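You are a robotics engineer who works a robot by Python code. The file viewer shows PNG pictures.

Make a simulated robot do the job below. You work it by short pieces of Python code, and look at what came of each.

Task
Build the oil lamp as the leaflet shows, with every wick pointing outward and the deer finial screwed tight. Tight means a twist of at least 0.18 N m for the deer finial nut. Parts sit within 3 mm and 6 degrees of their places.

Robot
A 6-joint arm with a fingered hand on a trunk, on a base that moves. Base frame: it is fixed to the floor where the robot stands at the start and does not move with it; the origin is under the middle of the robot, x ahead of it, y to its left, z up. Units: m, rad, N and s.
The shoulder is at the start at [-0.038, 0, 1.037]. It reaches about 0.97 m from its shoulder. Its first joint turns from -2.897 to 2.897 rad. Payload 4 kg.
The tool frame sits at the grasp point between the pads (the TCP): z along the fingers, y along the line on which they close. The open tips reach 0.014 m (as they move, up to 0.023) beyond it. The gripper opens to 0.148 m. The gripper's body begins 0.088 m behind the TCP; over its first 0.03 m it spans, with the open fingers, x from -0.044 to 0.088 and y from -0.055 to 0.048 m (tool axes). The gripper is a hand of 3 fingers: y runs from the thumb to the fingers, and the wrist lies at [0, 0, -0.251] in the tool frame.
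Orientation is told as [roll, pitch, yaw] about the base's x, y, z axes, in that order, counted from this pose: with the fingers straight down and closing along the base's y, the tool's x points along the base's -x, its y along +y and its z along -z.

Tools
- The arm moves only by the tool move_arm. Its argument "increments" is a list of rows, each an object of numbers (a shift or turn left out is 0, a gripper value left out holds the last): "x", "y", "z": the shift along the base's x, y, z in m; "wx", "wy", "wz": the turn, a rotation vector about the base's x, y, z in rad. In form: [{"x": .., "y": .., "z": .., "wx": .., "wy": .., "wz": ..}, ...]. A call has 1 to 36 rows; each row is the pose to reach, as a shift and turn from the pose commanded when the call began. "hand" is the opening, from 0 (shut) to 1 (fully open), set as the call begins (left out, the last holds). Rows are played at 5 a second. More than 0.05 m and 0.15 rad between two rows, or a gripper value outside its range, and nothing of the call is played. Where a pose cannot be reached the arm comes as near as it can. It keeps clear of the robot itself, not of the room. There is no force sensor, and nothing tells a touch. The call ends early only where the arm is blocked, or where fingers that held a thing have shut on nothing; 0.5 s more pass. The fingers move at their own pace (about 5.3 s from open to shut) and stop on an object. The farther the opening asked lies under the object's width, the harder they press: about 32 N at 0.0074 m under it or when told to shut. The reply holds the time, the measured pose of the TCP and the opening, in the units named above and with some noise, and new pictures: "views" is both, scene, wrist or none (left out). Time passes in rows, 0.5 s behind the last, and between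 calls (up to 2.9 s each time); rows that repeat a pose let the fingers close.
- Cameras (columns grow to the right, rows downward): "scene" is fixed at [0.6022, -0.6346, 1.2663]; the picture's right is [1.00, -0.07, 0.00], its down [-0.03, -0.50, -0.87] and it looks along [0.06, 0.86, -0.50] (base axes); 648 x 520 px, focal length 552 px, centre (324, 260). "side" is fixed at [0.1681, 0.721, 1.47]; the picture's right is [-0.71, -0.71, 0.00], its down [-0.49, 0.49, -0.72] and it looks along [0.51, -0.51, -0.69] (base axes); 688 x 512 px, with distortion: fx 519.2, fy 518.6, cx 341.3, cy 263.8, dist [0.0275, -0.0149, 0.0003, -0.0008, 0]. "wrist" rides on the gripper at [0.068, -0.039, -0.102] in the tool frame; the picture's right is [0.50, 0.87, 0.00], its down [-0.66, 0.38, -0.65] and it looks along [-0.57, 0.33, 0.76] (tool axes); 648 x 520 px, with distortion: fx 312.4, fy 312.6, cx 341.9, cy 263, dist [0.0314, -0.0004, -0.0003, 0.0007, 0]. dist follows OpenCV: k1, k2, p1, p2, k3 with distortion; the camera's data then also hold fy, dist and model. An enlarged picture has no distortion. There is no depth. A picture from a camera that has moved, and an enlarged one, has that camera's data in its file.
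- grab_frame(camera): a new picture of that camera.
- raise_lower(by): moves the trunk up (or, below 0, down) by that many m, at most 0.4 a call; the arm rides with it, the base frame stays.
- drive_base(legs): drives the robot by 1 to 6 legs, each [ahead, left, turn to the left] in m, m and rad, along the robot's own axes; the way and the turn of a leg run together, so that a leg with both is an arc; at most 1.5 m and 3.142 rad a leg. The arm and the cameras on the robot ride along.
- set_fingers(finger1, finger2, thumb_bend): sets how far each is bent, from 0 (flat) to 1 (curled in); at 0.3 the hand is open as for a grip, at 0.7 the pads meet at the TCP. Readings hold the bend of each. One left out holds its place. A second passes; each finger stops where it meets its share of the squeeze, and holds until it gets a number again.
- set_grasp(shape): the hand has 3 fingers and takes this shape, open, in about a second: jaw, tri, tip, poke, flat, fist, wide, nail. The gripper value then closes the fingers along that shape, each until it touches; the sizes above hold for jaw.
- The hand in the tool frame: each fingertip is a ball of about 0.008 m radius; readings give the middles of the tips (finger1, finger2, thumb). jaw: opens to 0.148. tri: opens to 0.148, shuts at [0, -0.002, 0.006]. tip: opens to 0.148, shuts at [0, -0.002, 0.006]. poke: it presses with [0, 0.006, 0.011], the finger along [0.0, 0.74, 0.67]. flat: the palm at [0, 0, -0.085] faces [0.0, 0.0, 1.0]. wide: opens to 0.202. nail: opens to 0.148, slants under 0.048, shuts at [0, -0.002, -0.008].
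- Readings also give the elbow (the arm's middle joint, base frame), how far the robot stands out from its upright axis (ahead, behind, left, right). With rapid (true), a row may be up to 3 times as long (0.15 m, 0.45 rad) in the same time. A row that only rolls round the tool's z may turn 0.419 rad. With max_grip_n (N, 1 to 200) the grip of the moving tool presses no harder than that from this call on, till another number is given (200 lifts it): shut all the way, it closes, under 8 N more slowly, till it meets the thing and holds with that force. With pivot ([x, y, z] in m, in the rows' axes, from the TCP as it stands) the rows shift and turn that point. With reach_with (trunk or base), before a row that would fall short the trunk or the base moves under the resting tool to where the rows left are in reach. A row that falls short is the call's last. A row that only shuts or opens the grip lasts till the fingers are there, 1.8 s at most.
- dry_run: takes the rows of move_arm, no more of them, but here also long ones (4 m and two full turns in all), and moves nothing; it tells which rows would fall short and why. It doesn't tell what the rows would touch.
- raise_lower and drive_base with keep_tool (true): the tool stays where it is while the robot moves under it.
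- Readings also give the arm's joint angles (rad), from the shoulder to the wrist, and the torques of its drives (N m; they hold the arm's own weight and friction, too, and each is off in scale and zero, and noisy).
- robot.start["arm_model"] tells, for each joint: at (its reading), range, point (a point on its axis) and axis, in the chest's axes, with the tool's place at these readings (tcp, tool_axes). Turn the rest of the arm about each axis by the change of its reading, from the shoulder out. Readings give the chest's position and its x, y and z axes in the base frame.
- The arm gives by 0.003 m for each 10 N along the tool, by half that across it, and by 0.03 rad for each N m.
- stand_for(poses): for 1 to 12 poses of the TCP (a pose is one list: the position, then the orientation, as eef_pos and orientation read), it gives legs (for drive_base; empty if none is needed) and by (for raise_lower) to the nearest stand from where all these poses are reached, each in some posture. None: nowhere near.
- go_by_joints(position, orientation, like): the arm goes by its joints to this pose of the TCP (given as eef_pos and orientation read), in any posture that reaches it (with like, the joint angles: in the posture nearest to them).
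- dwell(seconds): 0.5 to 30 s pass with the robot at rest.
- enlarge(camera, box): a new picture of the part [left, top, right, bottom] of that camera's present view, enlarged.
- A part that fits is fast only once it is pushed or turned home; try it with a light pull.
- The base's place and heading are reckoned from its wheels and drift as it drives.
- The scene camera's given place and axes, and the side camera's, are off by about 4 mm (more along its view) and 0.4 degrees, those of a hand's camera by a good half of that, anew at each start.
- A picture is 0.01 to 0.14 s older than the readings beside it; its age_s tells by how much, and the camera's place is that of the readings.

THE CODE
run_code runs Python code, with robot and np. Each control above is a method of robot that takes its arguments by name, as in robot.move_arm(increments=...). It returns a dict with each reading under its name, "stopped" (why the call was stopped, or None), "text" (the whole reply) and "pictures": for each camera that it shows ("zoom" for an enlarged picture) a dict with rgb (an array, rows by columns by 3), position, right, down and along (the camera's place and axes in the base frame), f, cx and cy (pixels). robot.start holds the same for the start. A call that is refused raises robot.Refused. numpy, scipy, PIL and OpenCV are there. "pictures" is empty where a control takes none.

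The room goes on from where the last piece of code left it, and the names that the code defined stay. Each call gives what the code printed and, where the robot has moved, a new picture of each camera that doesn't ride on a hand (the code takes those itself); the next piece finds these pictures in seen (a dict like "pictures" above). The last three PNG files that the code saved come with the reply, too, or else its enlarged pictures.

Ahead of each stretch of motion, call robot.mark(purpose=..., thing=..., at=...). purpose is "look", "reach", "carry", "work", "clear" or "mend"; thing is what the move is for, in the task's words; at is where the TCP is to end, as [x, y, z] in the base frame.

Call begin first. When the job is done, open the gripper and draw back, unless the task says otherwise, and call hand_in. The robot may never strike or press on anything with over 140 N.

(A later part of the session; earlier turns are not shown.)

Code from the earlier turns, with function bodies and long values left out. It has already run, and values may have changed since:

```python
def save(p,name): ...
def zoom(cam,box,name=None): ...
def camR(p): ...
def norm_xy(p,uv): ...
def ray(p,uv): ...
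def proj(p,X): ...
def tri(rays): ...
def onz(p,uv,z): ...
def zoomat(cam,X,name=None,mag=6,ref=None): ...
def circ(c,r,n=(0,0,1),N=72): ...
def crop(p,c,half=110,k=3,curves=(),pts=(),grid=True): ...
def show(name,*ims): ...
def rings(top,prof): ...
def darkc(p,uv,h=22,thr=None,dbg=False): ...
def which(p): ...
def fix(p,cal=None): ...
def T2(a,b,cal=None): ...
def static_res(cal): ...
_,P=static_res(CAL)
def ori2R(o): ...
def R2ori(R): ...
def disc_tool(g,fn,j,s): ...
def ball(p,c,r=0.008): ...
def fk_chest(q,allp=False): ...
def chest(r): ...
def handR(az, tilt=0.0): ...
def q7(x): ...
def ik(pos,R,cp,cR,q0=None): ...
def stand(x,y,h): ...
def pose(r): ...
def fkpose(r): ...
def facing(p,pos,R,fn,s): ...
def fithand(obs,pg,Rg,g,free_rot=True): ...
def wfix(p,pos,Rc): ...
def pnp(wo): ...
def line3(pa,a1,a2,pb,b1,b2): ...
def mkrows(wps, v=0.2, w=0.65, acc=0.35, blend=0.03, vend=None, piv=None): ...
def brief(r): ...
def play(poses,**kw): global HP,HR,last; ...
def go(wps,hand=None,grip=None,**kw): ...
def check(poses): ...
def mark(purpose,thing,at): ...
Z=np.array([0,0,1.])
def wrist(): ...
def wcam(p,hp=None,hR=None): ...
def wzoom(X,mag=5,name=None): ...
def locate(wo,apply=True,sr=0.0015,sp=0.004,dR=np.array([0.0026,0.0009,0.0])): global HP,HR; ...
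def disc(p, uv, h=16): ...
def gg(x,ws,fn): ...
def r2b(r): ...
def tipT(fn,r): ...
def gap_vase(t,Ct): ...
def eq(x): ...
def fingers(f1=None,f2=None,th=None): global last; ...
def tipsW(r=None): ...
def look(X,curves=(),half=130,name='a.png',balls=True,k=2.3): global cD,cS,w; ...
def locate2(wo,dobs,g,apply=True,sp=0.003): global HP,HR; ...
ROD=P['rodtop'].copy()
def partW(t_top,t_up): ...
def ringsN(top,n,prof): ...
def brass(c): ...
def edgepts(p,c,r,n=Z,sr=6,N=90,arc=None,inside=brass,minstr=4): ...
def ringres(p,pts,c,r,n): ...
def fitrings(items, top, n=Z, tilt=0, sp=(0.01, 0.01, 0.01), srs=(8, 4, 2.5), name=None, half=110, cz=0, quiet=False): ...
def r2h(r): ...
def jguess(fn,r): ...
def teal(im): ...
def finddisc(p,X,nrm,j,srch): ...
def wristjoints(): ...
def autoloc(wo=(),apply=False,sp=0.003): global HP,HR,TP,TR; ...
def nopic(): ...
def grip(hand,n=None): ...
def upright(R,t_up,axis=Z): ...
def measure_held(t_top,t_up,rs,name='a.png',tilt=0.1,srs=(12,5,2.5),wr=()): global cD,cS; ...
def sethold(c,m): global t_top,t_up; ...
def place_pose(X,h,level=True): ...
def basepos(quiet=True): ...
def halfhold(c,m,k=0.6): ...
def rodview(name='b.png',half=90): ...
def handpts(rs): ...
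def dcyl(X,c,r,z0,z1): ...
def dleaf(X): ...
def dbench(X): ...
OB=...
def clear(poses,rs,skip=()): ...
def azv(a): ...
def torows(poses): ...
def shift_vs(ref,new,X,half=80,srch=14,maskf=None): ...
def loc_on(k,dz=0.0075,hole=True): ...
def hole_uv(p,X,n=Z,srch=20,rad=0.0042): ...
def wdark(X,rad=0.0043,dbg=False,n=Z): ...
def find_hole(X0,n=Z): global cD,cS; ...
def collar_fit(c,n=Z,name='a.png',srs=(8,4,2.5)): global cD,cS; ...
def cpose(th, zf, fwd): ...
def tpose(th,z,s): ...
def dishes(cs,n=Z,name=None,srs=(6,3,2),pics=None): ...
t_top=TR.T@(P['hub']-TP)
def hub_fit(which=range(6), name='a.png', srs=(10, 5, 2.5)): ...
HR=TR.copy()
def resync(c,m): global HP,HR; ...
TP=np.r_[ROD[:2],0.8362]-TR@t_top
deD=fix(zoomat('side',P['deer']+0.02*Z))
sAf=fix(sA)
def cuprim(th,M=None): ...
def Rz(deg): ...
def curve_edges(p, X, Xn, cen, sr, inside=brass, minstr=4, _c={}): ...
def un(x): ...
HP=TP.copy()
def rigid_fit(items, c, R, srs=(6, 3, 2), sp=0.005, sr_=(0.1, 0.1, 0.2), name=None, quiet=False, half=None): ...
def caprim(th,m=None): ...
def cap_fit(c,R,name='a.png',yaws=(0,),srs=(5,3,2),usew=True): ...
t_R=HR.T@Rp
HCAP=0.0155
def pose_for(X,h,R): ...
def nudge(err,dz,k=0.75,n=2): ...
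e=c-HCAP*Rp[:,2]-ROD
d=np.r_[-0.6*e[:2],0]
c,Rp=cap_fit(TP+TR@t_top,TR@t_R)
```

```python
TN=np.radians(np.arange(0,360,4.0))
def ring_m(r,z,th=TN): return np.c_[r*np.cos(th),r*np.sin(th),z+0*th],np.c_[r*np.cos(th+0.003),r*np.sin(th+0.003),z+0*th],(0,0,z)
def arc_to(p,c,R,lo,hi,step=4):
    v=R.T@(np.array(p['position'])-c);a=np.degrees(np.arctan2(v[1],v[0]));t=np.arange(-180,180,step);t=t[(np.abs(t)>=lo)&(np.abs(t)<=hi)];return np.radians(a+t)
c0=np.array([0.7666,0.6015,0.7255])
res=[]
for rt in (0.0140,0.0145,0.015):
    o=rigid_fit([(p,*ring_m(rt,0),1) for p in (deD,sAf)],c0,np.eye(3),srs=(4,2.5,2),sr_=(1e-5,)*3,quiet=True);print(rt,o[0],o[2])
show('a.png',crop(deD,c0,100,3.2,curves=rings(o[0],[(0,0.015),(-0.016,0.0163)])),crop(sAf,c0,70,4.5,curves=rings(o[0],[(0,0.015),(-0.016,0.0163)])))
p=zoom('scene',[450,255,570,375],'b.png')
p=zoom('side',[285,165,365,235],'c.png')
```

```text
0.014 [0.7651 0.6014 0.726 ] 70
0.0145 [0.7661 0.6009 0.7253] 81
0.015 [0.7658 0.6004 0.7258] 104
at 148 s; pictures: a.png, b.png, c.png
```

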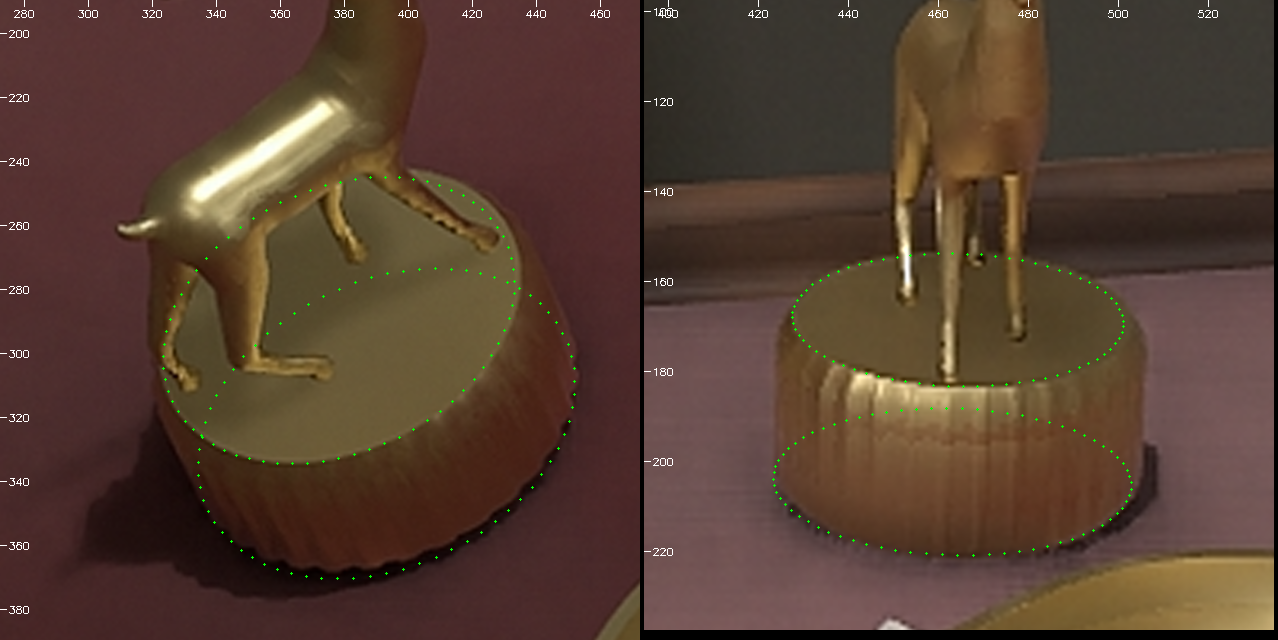

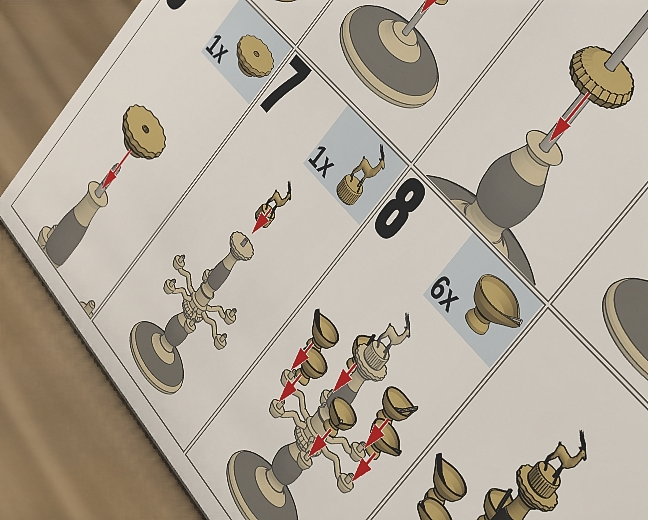

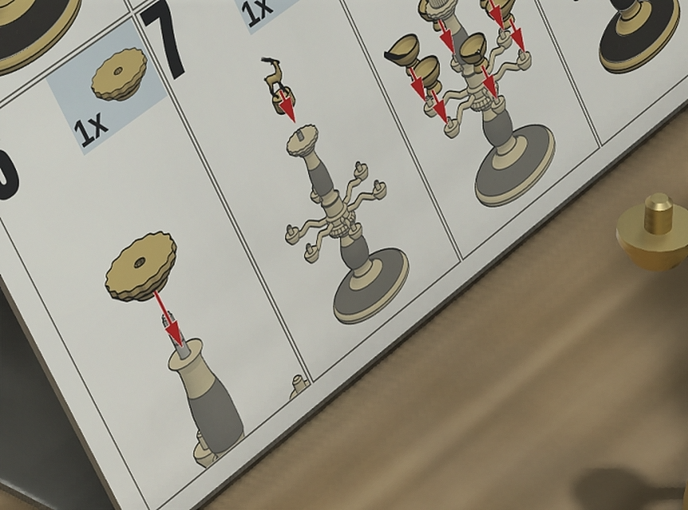

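```python
NUT=dict(rt=0.0150,rs=0.0165,rb=0.0162,H=0.0158)
def nut_items(p,c,R,M=None,wt=1):
    M=M or NUT;v=R.T@(np.array(p['position'])-c);a=np.arctan2(v[1],v[0]);al=np.arccos(min(0.99,M['rs']/np.hypot(*v[:2])))
    it=[(p,*ring_m(M['rt'],0,arc_to(p,c,R,125,180)),wt),(p,*ring_m(M['rt'],0,arc_to(p,c,R,0,70)),wt),(p,*ring_m(M['rb'],-M['H'],arc_to(p,c,R,0,65)),wt)]
    for s in (1,-1):
        z=np.linspace(-0.004,-M['H']+0.002,10);A=np.c_[0*z+M['rs']*np.cos(a+s*al),0*z+M['rs']*np.sin(a+s*al),z];it.append((p,A,A+1e-4*Z,(0,0,-0.009),wt))
    return it
c0=np.array([0.7660,0.6003,0.7256]);out=[]
for rt in (0.0147,0.015,0.0153):
  for rb,H in ((0.0158,0.0158),(0.0162,0.0154),(0.0162,0.0158),(0.0165,0.015)):
    for rs in (0.0163,0.0167):
        Mn=dict(rt=rt,rs=rs,rb=rb,H=H)
        o=rigid_fit(nut_items(deD,c0,np.eye(3),Mn)+nut_items(sAf,c0,np.eye(3),Mn),c0,np.eye(3),srs=(3,2),sr_=(0.1,0.1,1e-5),quiet=True);out.append((o[2],Mn,o[0],o[1][:,2]))
out.sort(key=lambda b:-b[0])
for o in out[:5]: print(o)
NUT=out[0][1]
o=rigid_fit(nut_items(deD,c0,np.eye(3))+nut_items(sAf,c0,np.eye(3)),c0,np.eye(3),srs=(3,2),sr_=(1e-5,)*3,name='a.png')
P['deer']=o[0]
OB['capL']=(ROD,0.0277,0.915,0.9245)
Rd=handR(80);hov=P['deer']+[0,0,0.025]
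wps=[(HP+[0,0,0.06],handR(42)),(np.array([0.745,0.40,0.91]),handR(70)),(P['deer']+[0,0,0.125],Rd),(hov,Rd)]
rows=mkrows(wps,v=0.24,blend=0.03,vend=0.25);check(rows);clear(rows,0.041)
for az in (70,80,90,100):
    H=handpts([0.033]*3);X=P['deer']+0.001*Z+H[:,:3]@handR(az).T
    print(az,{k:round(float((dcyl(X,*OB[k])-H[:,3]).min()*1000),1) for k in ('cupE','spE','cupD')},(dbench(X)-H[:,3]).min())
```

```text
(175, {'rt': 0.0153, 'rs': 0.0167, 'rb': 0.0165, 'H': 0.015}, array([0.766, 0.6  , 0.726]), array([-0.0133, -0.0043,  0.9999]))
(174, {'rt': 0.0153, 'rs': 0.0167, 'rb': 0.0158, 'H': 0.0158}, array([0.766 , 0.6   , 0.7259]), array([-0.007 , -0.0047,  1.    ]))
(174, {'rt': 0.0153, 'rs': 0.0167, 'rb': 0.0162, 'H': 0.0154}, array([0.766 , 0.6   , 0.7259]), array([-0.0116, -0.0046,  0.9999]))
(172, {'rt': 0.0153, 'rs': 0.0167, 'rb': 0.0162, 'H': 0.0158}, array([0.7661, 0.6   , 0.726 ]), array([-0.0181, -0.0048,  0.9998]))
(153, {'rt': 0.015, 'rs': 0.0167, 'rb': 0.0162, 'H': 0.0154}, array([0.766 , 0.6   , 0.7258]), array([-0.0248, -0.0103,  0.9996]))
fit [0.7661 0.6001 0.7259] d mm [ 0.08 -0.24  0.3 ] axis [-0. -0.  1.] yaw 0.0 inl [(10, 20), (29, 35), (33, 33), (6, 6), (10, 10), (19, 23), (28, 30), (12, 21), (10, 10), (10, 10)]
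21 rows; qmin [-0.5058  0.1792  1.0763 -0.1068  0.9214 -1.2518  0.    ] qmax [ 0.624   0.9492  1.8303  0.1233  1.0797 -0.6794  0.    ]
clear mm {'rod': (25, 1, 0), 'deer': (10, 18, 15), 'cupD': (31, 20, 31), 'spD': (41, 20, 33), 'cupE': (24, 20, 0), 'spE': (34, 20, 30), 'slimL': (19, 0, 0), 'capL': (2, 0, 0), 'bench': (21, 17, 9)}
70 {'cupE': 28.5, 'spE': 24.9, 'cupD': 30.4} 0.01847131118379964
80 {'cupE': 20.2, 'spE': 32.1, 'cupD': 25.1} 0.02418835781636117
90 {'cupE': 11.7, 'spE': 33.9, 'cupD': 21.9} 0.03123729532578762
100 {'cupE': 3.8, 'spE': 26.1, 'cupD': 21.2} 0.03201390115037632
at 148 s; pictures: a.png
```

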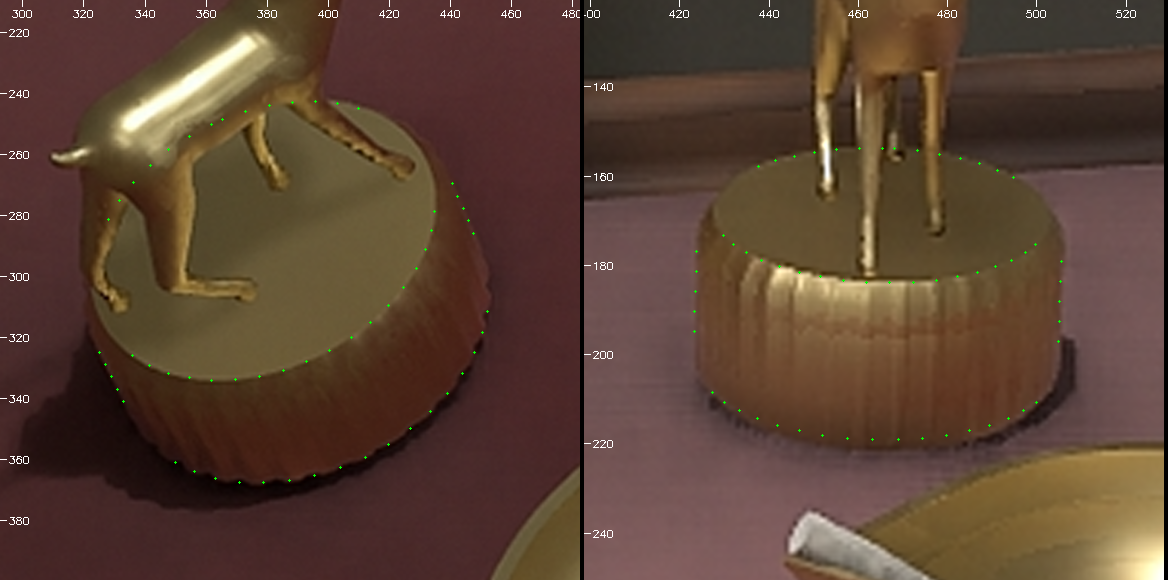

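```python
NUT=dict(rt=0.0153,rs=0.0167,rb=0.0162,H=0.0154)
mark('clear','scalloped cap',HP+[0,0,0.05])
grip(r2h(0.041))
TP,TR=autoloc()
c,Rp=cap_fit(np.r_[ROD[:2],0.9243],Rz(7),name='b.png',yaws=(0,-5,5,11),srs=(7,3,2),usew=False)
if c[2]<0.9250 and Rp[2,2]>0.9997:
    CAPTOP=c.copy();CAPR=Rp.copy()
    HP=HP+0.5*(TP-HP)
    Rd=handR(80);hov=P['deer']+[0,0,0.022]
    wps=[(HP+[0,0,0.06],handR(42)),(np.array([0.745,0.40,0.91]),handR(72)),(P['deer']+[0,0,0.125],Rd),(hov,Rd)]
    mark('reach','deer finial',P['deer']+0.001*Z)
    go(wps,v=0.24,blend=0.03,vend=0.2)
    loc_on('deer',0.005,hole=False)
    look(P['deer']+0.015*Z,curves=[circ(P['deer'],0.0153)],half=170)
```

```text
t 149.4 stop None | read+OFF-HP mm [-0.6  2.3  0.6] rot [ 0.0008  0.0002 -0.0059] w 0.0668 bend [0.52, 0.52, 0.52]
   tips [[0.0362, 0.0201, 0.0058], [-0.0358, 0.0208, 0.0058], [-0.0004, -0.0409, 0.0051]] q [0.616, 0.305, 0.0, 1.77, 0.126, 0.939, -1.246] tau [0.84, -14.57, 0.75, -5.89, -0.1, 0.0, 0.01] chest [0.2265, 0.1965, 1.043]
autoloc dp [-1.38  2.35  0.49] +- [0.1  0.16 0.1 ] drot [ 0.0013 -0.0001 -0.0065] ['cf20', 'cf21', 'cth0', 'cth1', 'if10', 'if11', 'if20', 'if21', 'ith0', 'ith1'] maxres 2.4 | true-read [-8.8 -3.6  1.1]
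fit [0.6971 0.0014 0.9242] d mm [ 0.37  0.21 -0.05] axis [-0.002  -0.0025  1.    ] yaw 9.9 inl [(140, 144), (122, 122)]
t 153.9 stop None | read+OFF-HP mm [-0.8  2.7 -3.1] rot [ 0.0016 -0.0023 -0.0035] w 0.0667 bend [0.52, 0.52, 0.52]
   tips [[0.0359, 0.0214, 0.0061], [-0.0358, 0.0211, 0.0057], [-0.0004, -0.0409, 0.0051]] q [-0.497, 0.958, 0.0, 1.079, -0.106, 0.942, -0.674] tau [-3.38, -22.09, 0.83, -5.97, -0.11, -0.09, 0.03] chest [0.2266, 0.1965, 1.043]
autoloc dp [-0.78 -0.65 -1.73] +- [0.12 0.2  0.15] drot [ 0.0015 -0.0018 -0.0039] ['cf10', 'cf11', 'cf20', 'cf21', 'ith1'] maxres 0.8 | true-read [-8.  -7.1  2.6]
deer in tool [-0.0006  0.0007  0.0253] tip heights [0.74   0.7406 0.741 ]
at 154 s; pictures: scene, side, b.png, a.png
```

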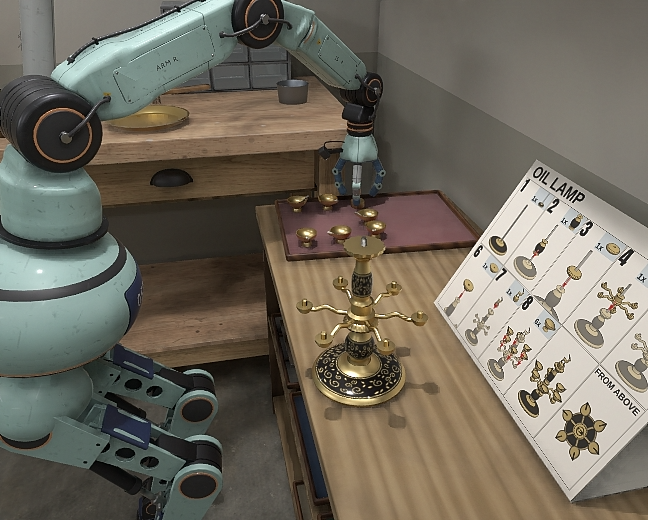

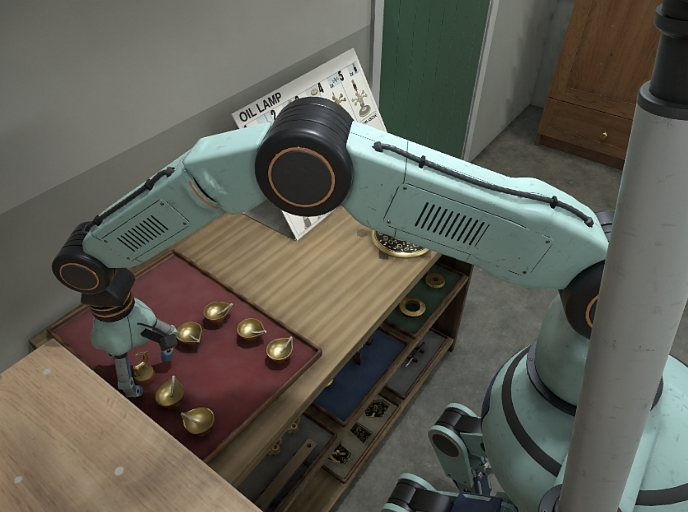

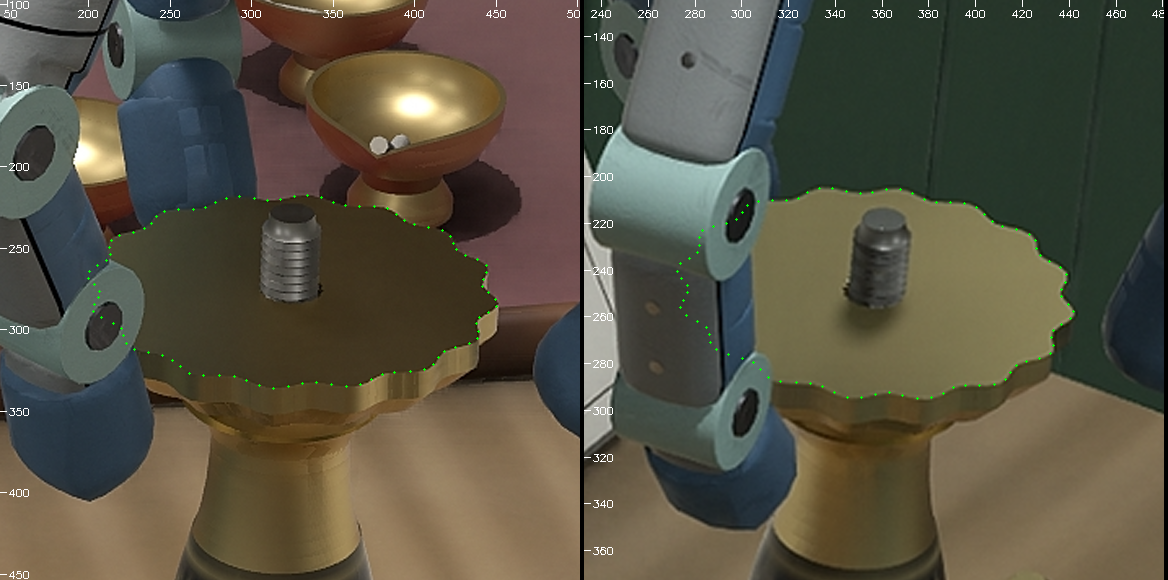

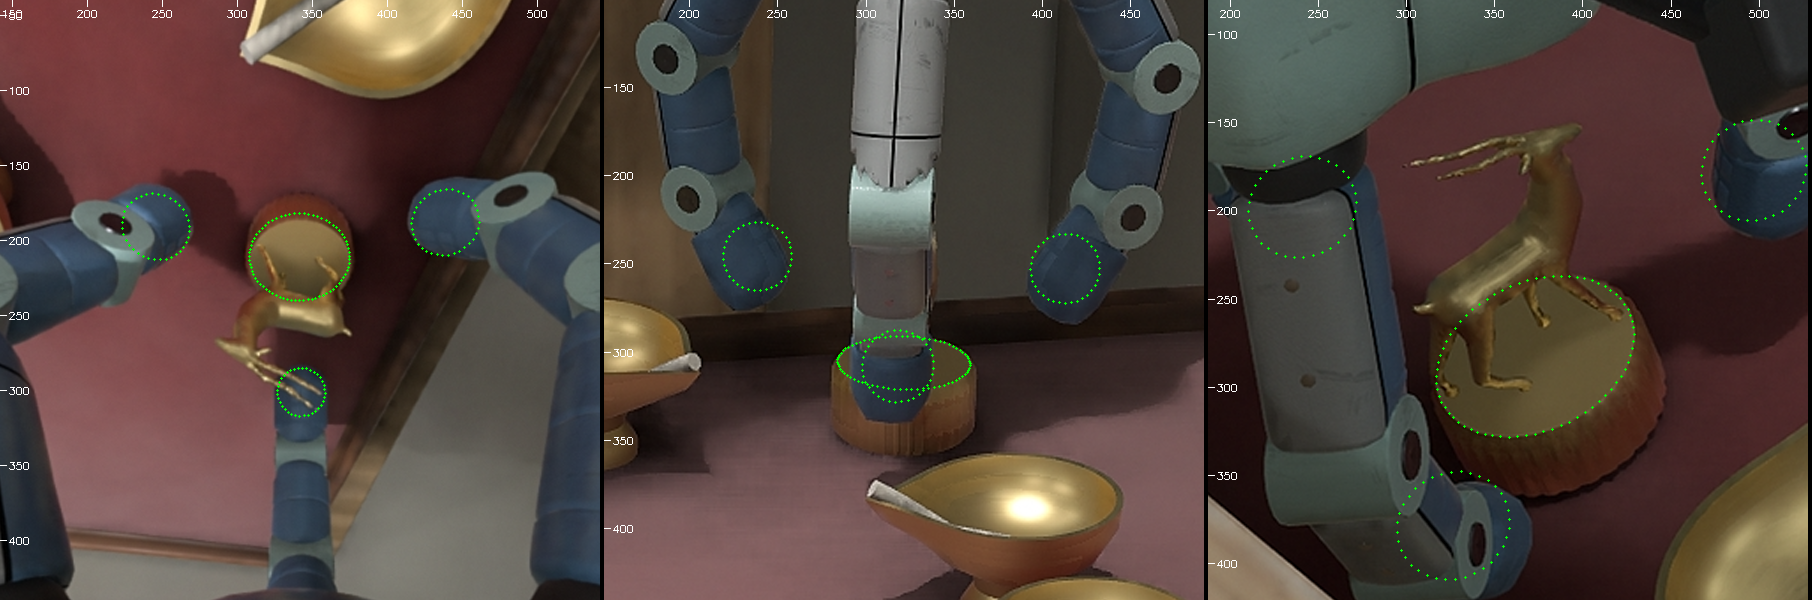

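```python
HP=HP+np.array([0.6,0.6,1.0])*(TP-HP)
go([(np.r_[P['deer'][:2],0.7268],Rd)],hand=r2h(0.031),v=0.05,acc=0.12,vend=0.07)
loc_on('deer',0.005,hole=False)
pw=wcam(wzoom(P['deer'],2.2),TP,TR)
o=rigid_fit(nut_items(pw,P['deer'],np.eye(3)),P['deer'],np.eye(3),srs=(6,3,2),sr_=(1e-5,)*3,sp=np.array([0.003,0.003,0.0001]))
look(P['deer']+0.005*Z,curves=[circ(P['deer'],0.0153)],half=170)
```

```text
t 155.4 stop None | read+OFF-HP mm [ 0.5  4.6 -0.8] rot [ 0.0016 -0.0023 -0.0035] w 0.0457 bend [0.58, 0.58, 0.58]
   tips [[0.0265, 0.0153, 0.0055], [-0.0263, 0.0156, 0.0067], [-0.0003, -0.0302, 0.0061]] q [-0.496, 0.997, 0.0, 1.056, -0.108, 0.927, -0.674] tau [-3.43, -22.16, 0.63, -5.86, -0.14, -0.08, 0.03] chest [0.2265, 0.1965, 1.043]
autoloc dp [0.8  0.93 0.79] +- [0.16 0.19 0.15] drot [ 0.0015 -0.0016 -0.0039] ['cf10', 'cf11', 'cf20', 'cf21', 'ith1'] maxres 3.8 | true-read [-7.7 -7.4  2.8]
deer in tool [ 0.0006 -0.0011  0.0067] tip heights [0.7221 0.721  0.7214]
fit [0.7663 0.6001 0.7259] d mm [0.22 0.   0.03] axis [-0. -0.  1.] yaw 0.0 inl [(9, 13), (33, 35), (21, 33), (10, 10), (10, 10)]
at 155 s; pictures: scene, side, a.png
```

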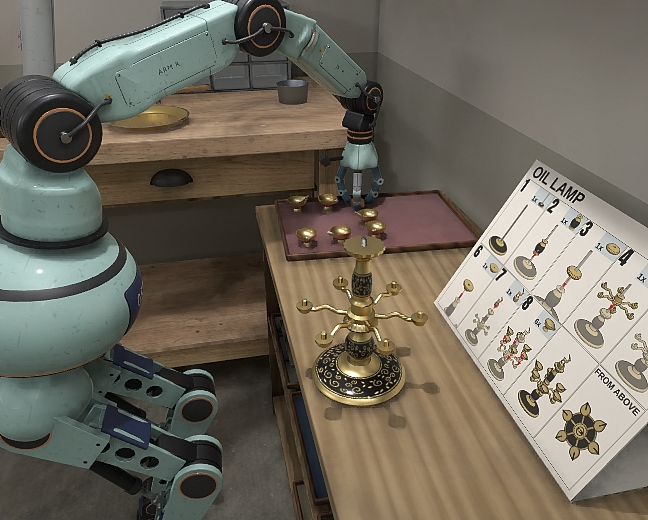

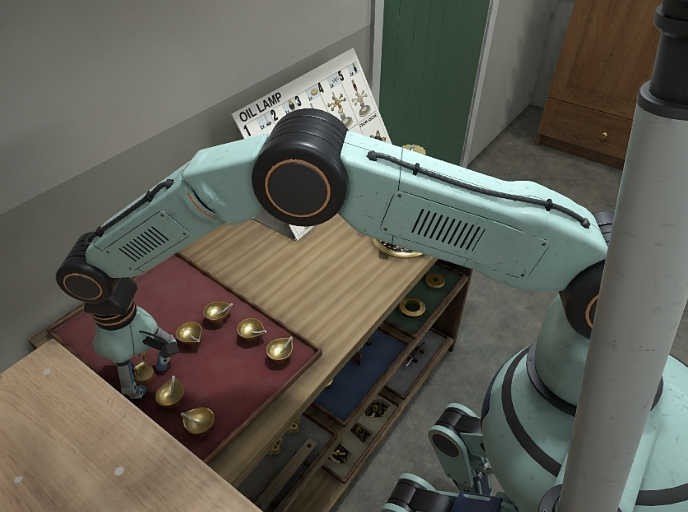

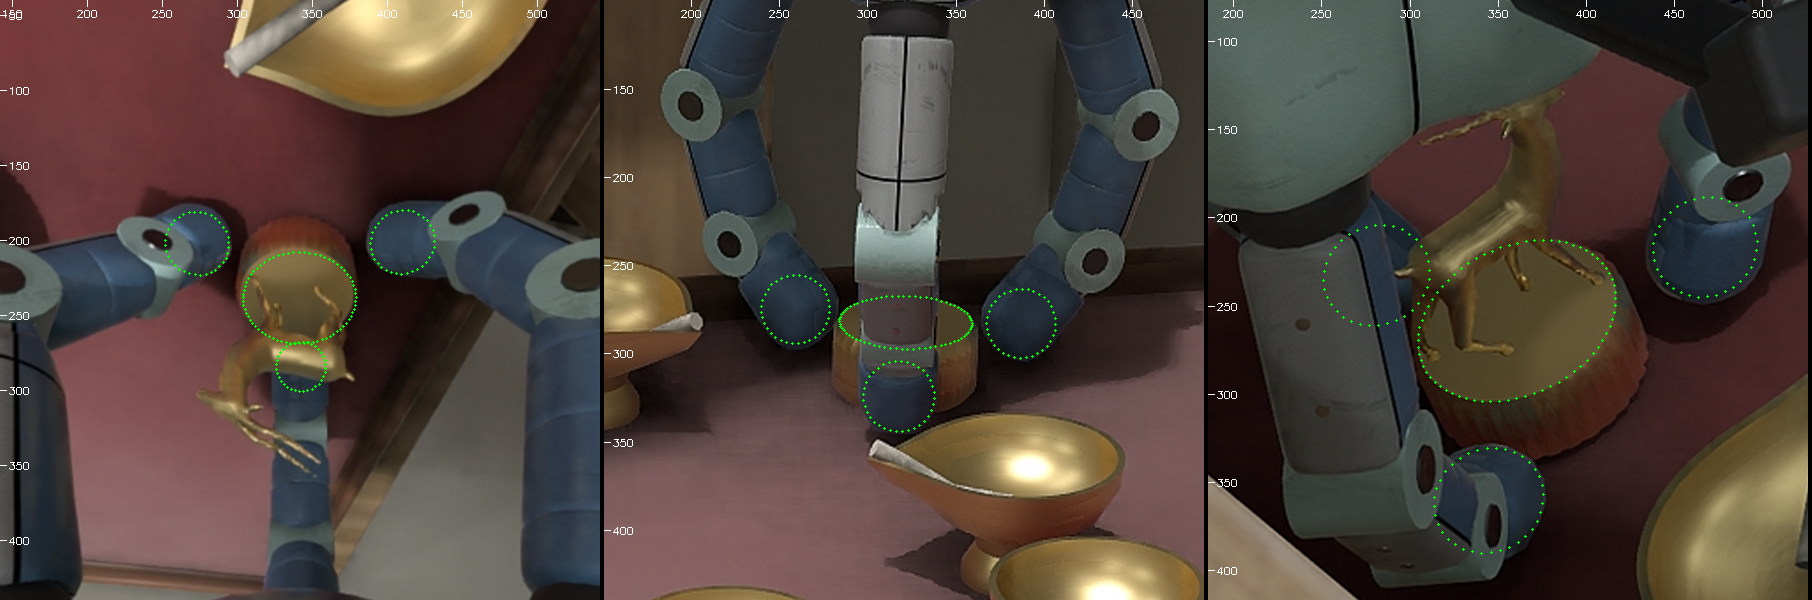

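```python
p1=HP+[-0.0003,-0.0004,-0.001]
play([(p1,HR)]*4,hand=0.0,max_grip_n=12)
autoloc()
def nut_fit(c,R,name='a.png',srs=(6,3,2),cams=('scene','side','wrist'),tilt=0.1):
    ps=[(wcam(wzoom(c,2.2),TP,TR) if cam=='wrist' else fix(zoomat(cam,c))) for cam in cams]
    it=sum([nut_items(p,c,R) for p in ps],[])
    return rigid_fit(it,c,R,srs=srs,sr_=(tilt,tilt,1e-5),name=name)[:2]
c,Rp=nut_fit(P['deer'],np.eye(3))
```

```text
t 156.6 stop None | read+OFF-HP mm [ 0.9  5.  -0.1] rot [ 0.0016 -0.0023 -0.0035] w 0.0305 bend [0.63, 0.63, 0.62]
   tips [[0.019, 0.0107, 0.0051], [-0.0199, 0.0116, 0.005], [0.0002, -0.0227, 0.0049]] q [-0.496, 0.997, 0.0, 1.058, -0.108, 0.927, -0.674] tau [-3.11, -21.99, 0.87, -6.45, -0.08, -0.07, 0.04] chest [0.2266, 0.1965, 1.043]
autoloc dp [0.67 1.35 2.13] +- [0.14 0.19 0.16] drot [ 0.0015 -0.0015 -0.0039] ['cf10', 'cf11', 'cf20', 'ith1'] maxres 2.0 | true-read [-8.2 -7.4  3.4]
fit [0.7663 0.601  0.726 ] d mm [0.19 0.9  0.15] axis [0.0064 0.0017 1.    ] yaw -0.0 inl [(8, 8), (12, 12), (13, 18), (10, 10), (10, 10), (9, 18), (28, 35), (18, 19), (2, 3), (0, 0), (9, 13), (21, 35), (18, 26), (0, 0), (0, 0)]
at 157 s; pictures: scene, side, a.png
```

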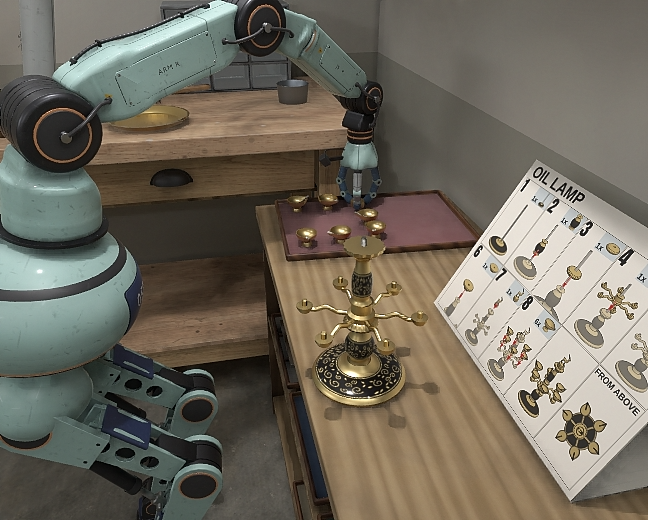

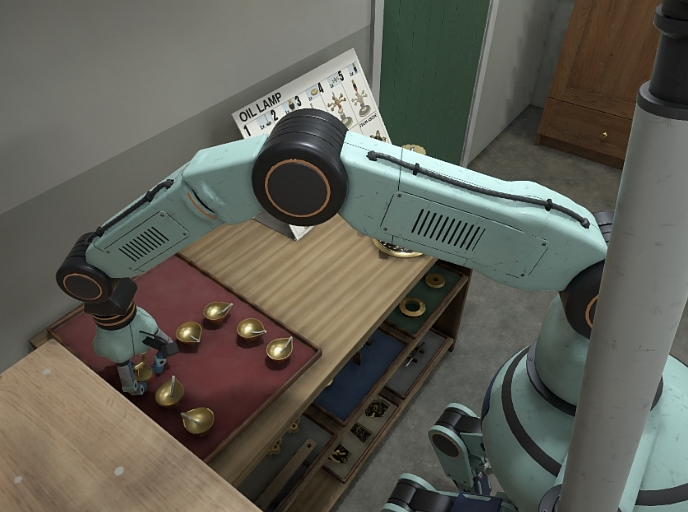

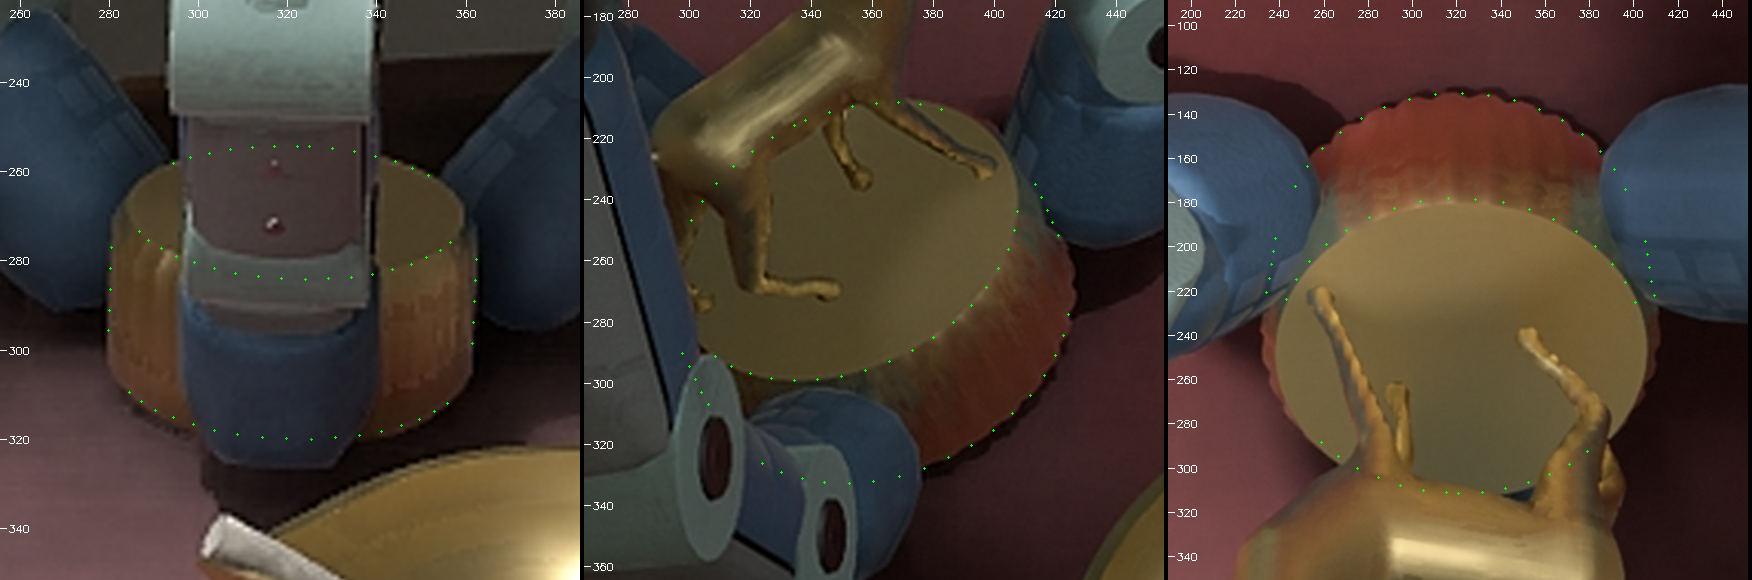

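```python
HP=TP.copy();sethold(c,Rp[:,2]);t_R=HR.T@Rp
mark('carry','deer finial',np.r_[ROD[:2],0.951])
go([(HP+[0,0,0.02],HR),(HP+[-0.001,-0.008,0.05],Rz(6)@HR)],v=0.08,acc=0.15)
autoloc()
c,Rp=nut_fit(TP+TR@t_top,TR@t_R)
print('in tool',TR.T@(c-TP),TR.T@Rp[:,2])
```

```text
t 158.1 stop None | read+OFF-HP mm [-0.3  2.  -3.1] rot [-0.0018  0.0031 -0.0032] w 0.0311 bend [0.63, 0.63, 0.62]
   tips [[0.019, 0.0107, 0.0051], [-0.0199, 0.0116, 0.005], [0.0002, -0.0227, 0.0049]] q [-0.494, 0.892, 0.0, 1.115, -0.106, 0.977, -0.785] tau [-3.33, -21.18, 0.97, -6.68, -0.19, 0.12, 0.06] chest [0.2266, 0.1965, 1.043]
autoloc dp [-1.34 -1.05 -0.58] +- [0.14 0.2  0.16] drot [-0.0019  0.0039 -0.0036] ['cf10', 'cf11', 'cf20', 'ith1'] maxres 1.7 | true-read [-9.1 -6.7  3.8]
fit [0.7639 0.592  0.7761] d mm [-0.06  0.11  0.68] axis [0.0239 0.0222 0.9995] yaw 5.8 inl [(7, 10), (11, 12), (14, 20), (10, 10), (10, 10), (6, 17), (18, 25), (15, 16), (6, 8), (0, 0), (3, 9), (30, 33), (22, 26), (0, 0), (0, 0)]
in tool [0.0002 0.     0.0012] [-0.0184  0.0217 -0.9996]
at 158 s; pictures: scene, side, a.png
```

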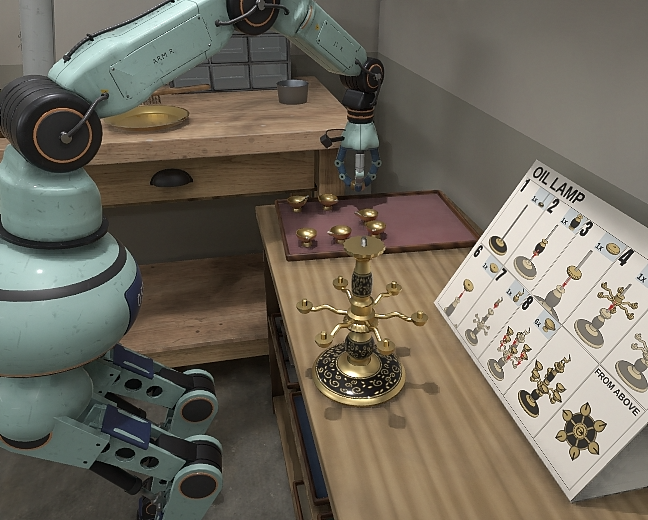

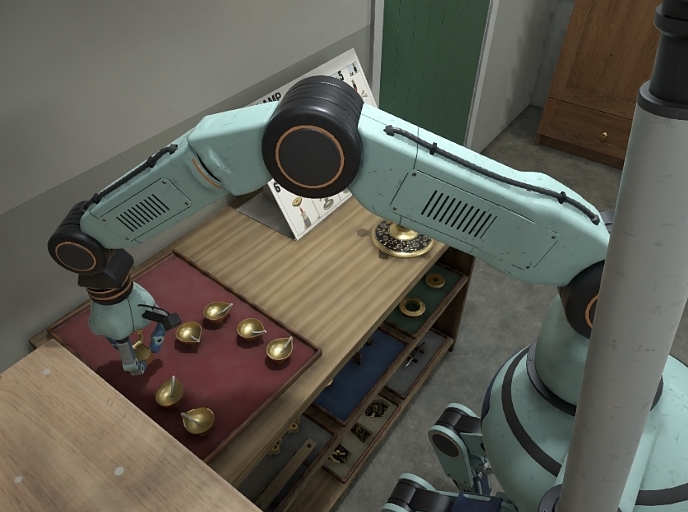

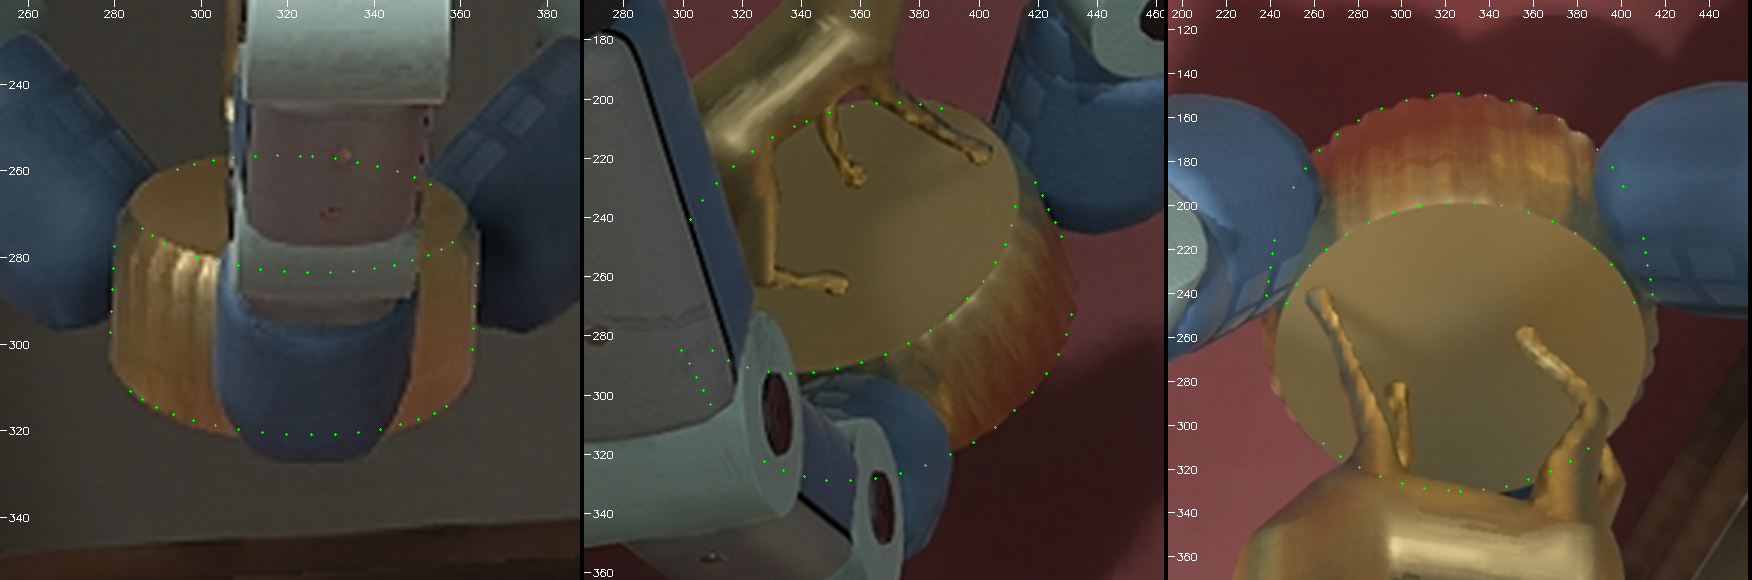

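```python
resync(c,Rp[:,2]);t_R=HR.T@Rp
del OB['deer']
HN=0.016
Rl=handR(137)
tg=pose_for(ROD+0.006*Z,HN,Rl)+[0.0,-0.0015,0]
wps=[(HP+[-0.006,-0.06,0.06],Rz(5)@HR),(tg+[0.01,0.11,0.025],Rz(-8)@Rl),(tg+[0,0,0.025],Rl),(tg,Rl)]
rows=mkrows(wps,v=0.2,acc=0.25,blend=0.04,vend=0.15);check(rows);clear(rows,0.023)
play(rows)
autoloc()
c,Rp=nut_fit(TP+TR@t_top,TR@t_R)
print('in tool',TR.T@(c-TP),TR.T@Rp[:,2]);print('bottom - rod mm',(c-HN*Rp[:,2]-ROD)*1000)
```

```text
22 rows; qmin [-0.4866  0.1487  1.1367 -0.1025  0.8815 -2.9133  0.    ] qmax [ 0.6293  0.8728  1.8359  0.1286  1.0505 -0.7998  0.    ]
clear mm {'rod': (16, 21, 15), 'cupD': (49, 1, 30), 'cupE': (38, 0, 0), 'spE': (40, 0, 0), 'slimL': (36, 21, 15), 'capL': (20, 21, 0), 'bench': (41, 0, 9)}
t 162.8 stop None | read+OFF-HP mm [2.6 0.9 0.8] rot [0.0062 0.0052 0.0017] w 0.0308 bend [0.63, 0.63, 0.62]
   tips [[0.019, 0.0107, 0.0051], [-0.0199, 0.0116, 0.005], [0.0002, -0.0227, 0.0049]] q [0.627, 0.257, 0.0, 1.738, 0.131, 1.005, -2.913] tau [0.53, -15.08, 0.8, -6.33, -0.18, -0.15, 0.02] chest [0.2266, 0.1964, 1.043]
autoloc dp [2.3  1.37 0.43] +- [0.09 0.16 0.09] drot [0.0059 0.0054 0.0017] ['cf10', 'cf11', 'cth0', 'cth1', 'if10', 'if11', 'if20', 'if21'] maxres 2.1 | true-read [-8.3 -3.2  0.8]
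fit [0.6988 0.0016 0.9591] d mm [-0.14  0.06  0.9 ] axis [-0.0095  0.0263  0.9996] yaw 57.1 inl [(20, 24), (30, 32), (17, 26), (0, 0), (0, 0), (18, 20), (24, 30), (11, 27), (0, 0), (0, 0), (8, 16), (28, 28), (15, 25), (0, 0), (0, 0)]
in tool [0.0003 0.0002 0.0003] [-0.0134  0.0328 -0.9994]
bottom - rod mm [ 2.2506 -0.0383  7.3308]
at 163 s; pictures: scene, side, a.png
```

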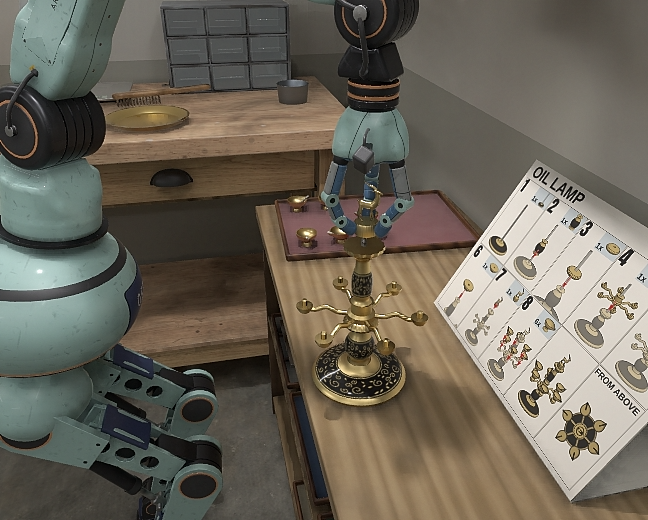

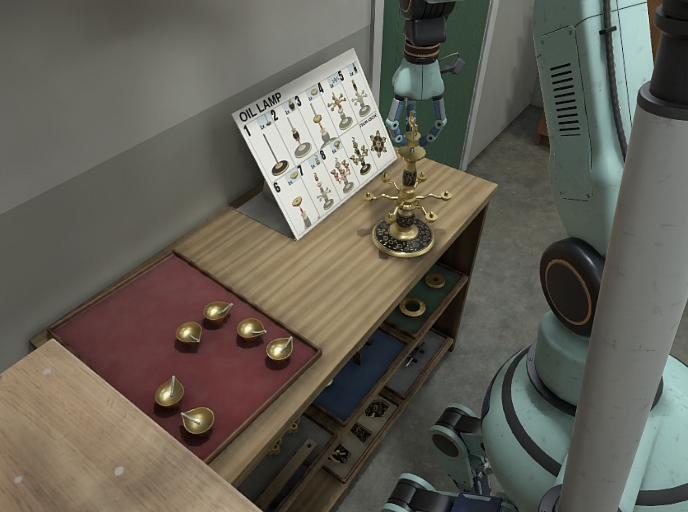

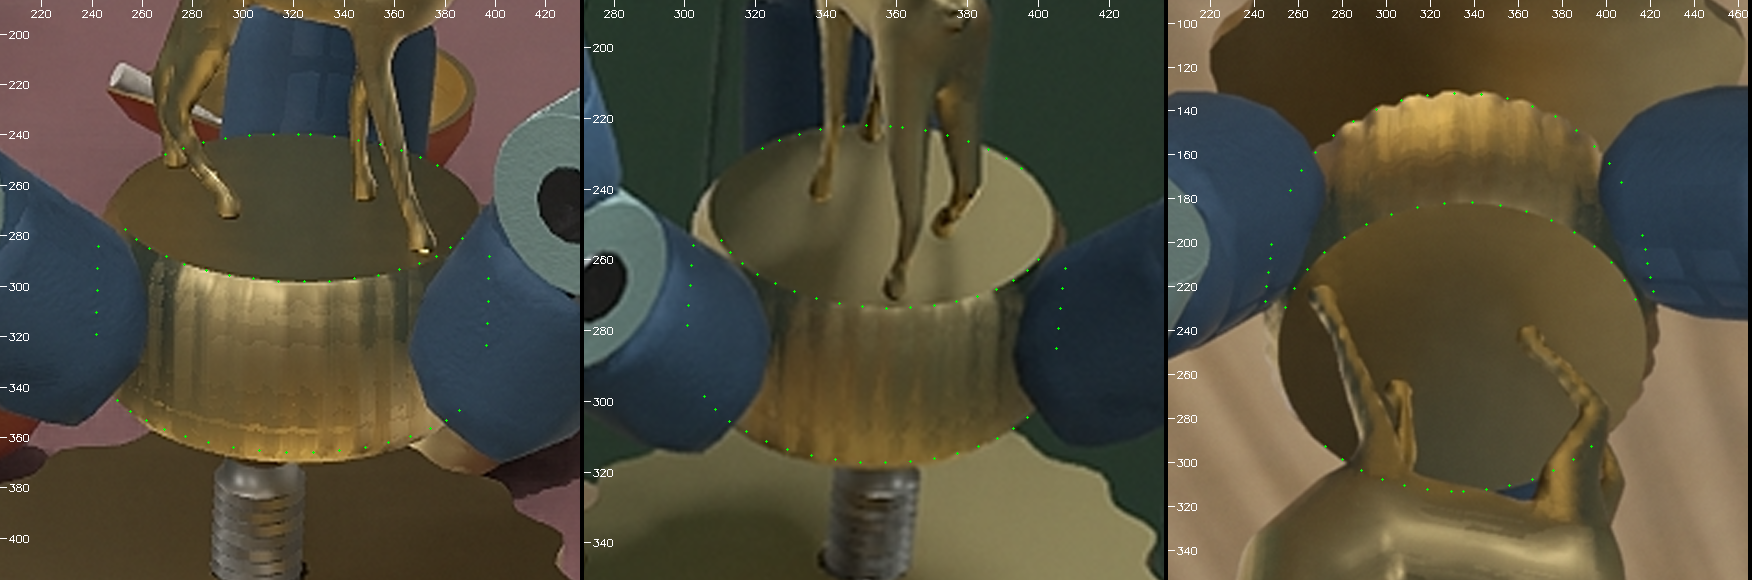

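```python
dS=fix(zoomat('scene',c+0.025*Z));dD=fix(zoomat('side',c+0.025*Z))
show('a.png',crop(sAf,P['deer']+0.047*Z,35,9),crop(deD,P['deer']+0.047*Z,60,5.25))
show('b.png',crop(dS,c+0.047*Z,100,3.15),crop(dD,c+0.047*Z,60,5.25))
```

```text
at 163 s; pictures: a.png, b.png
```

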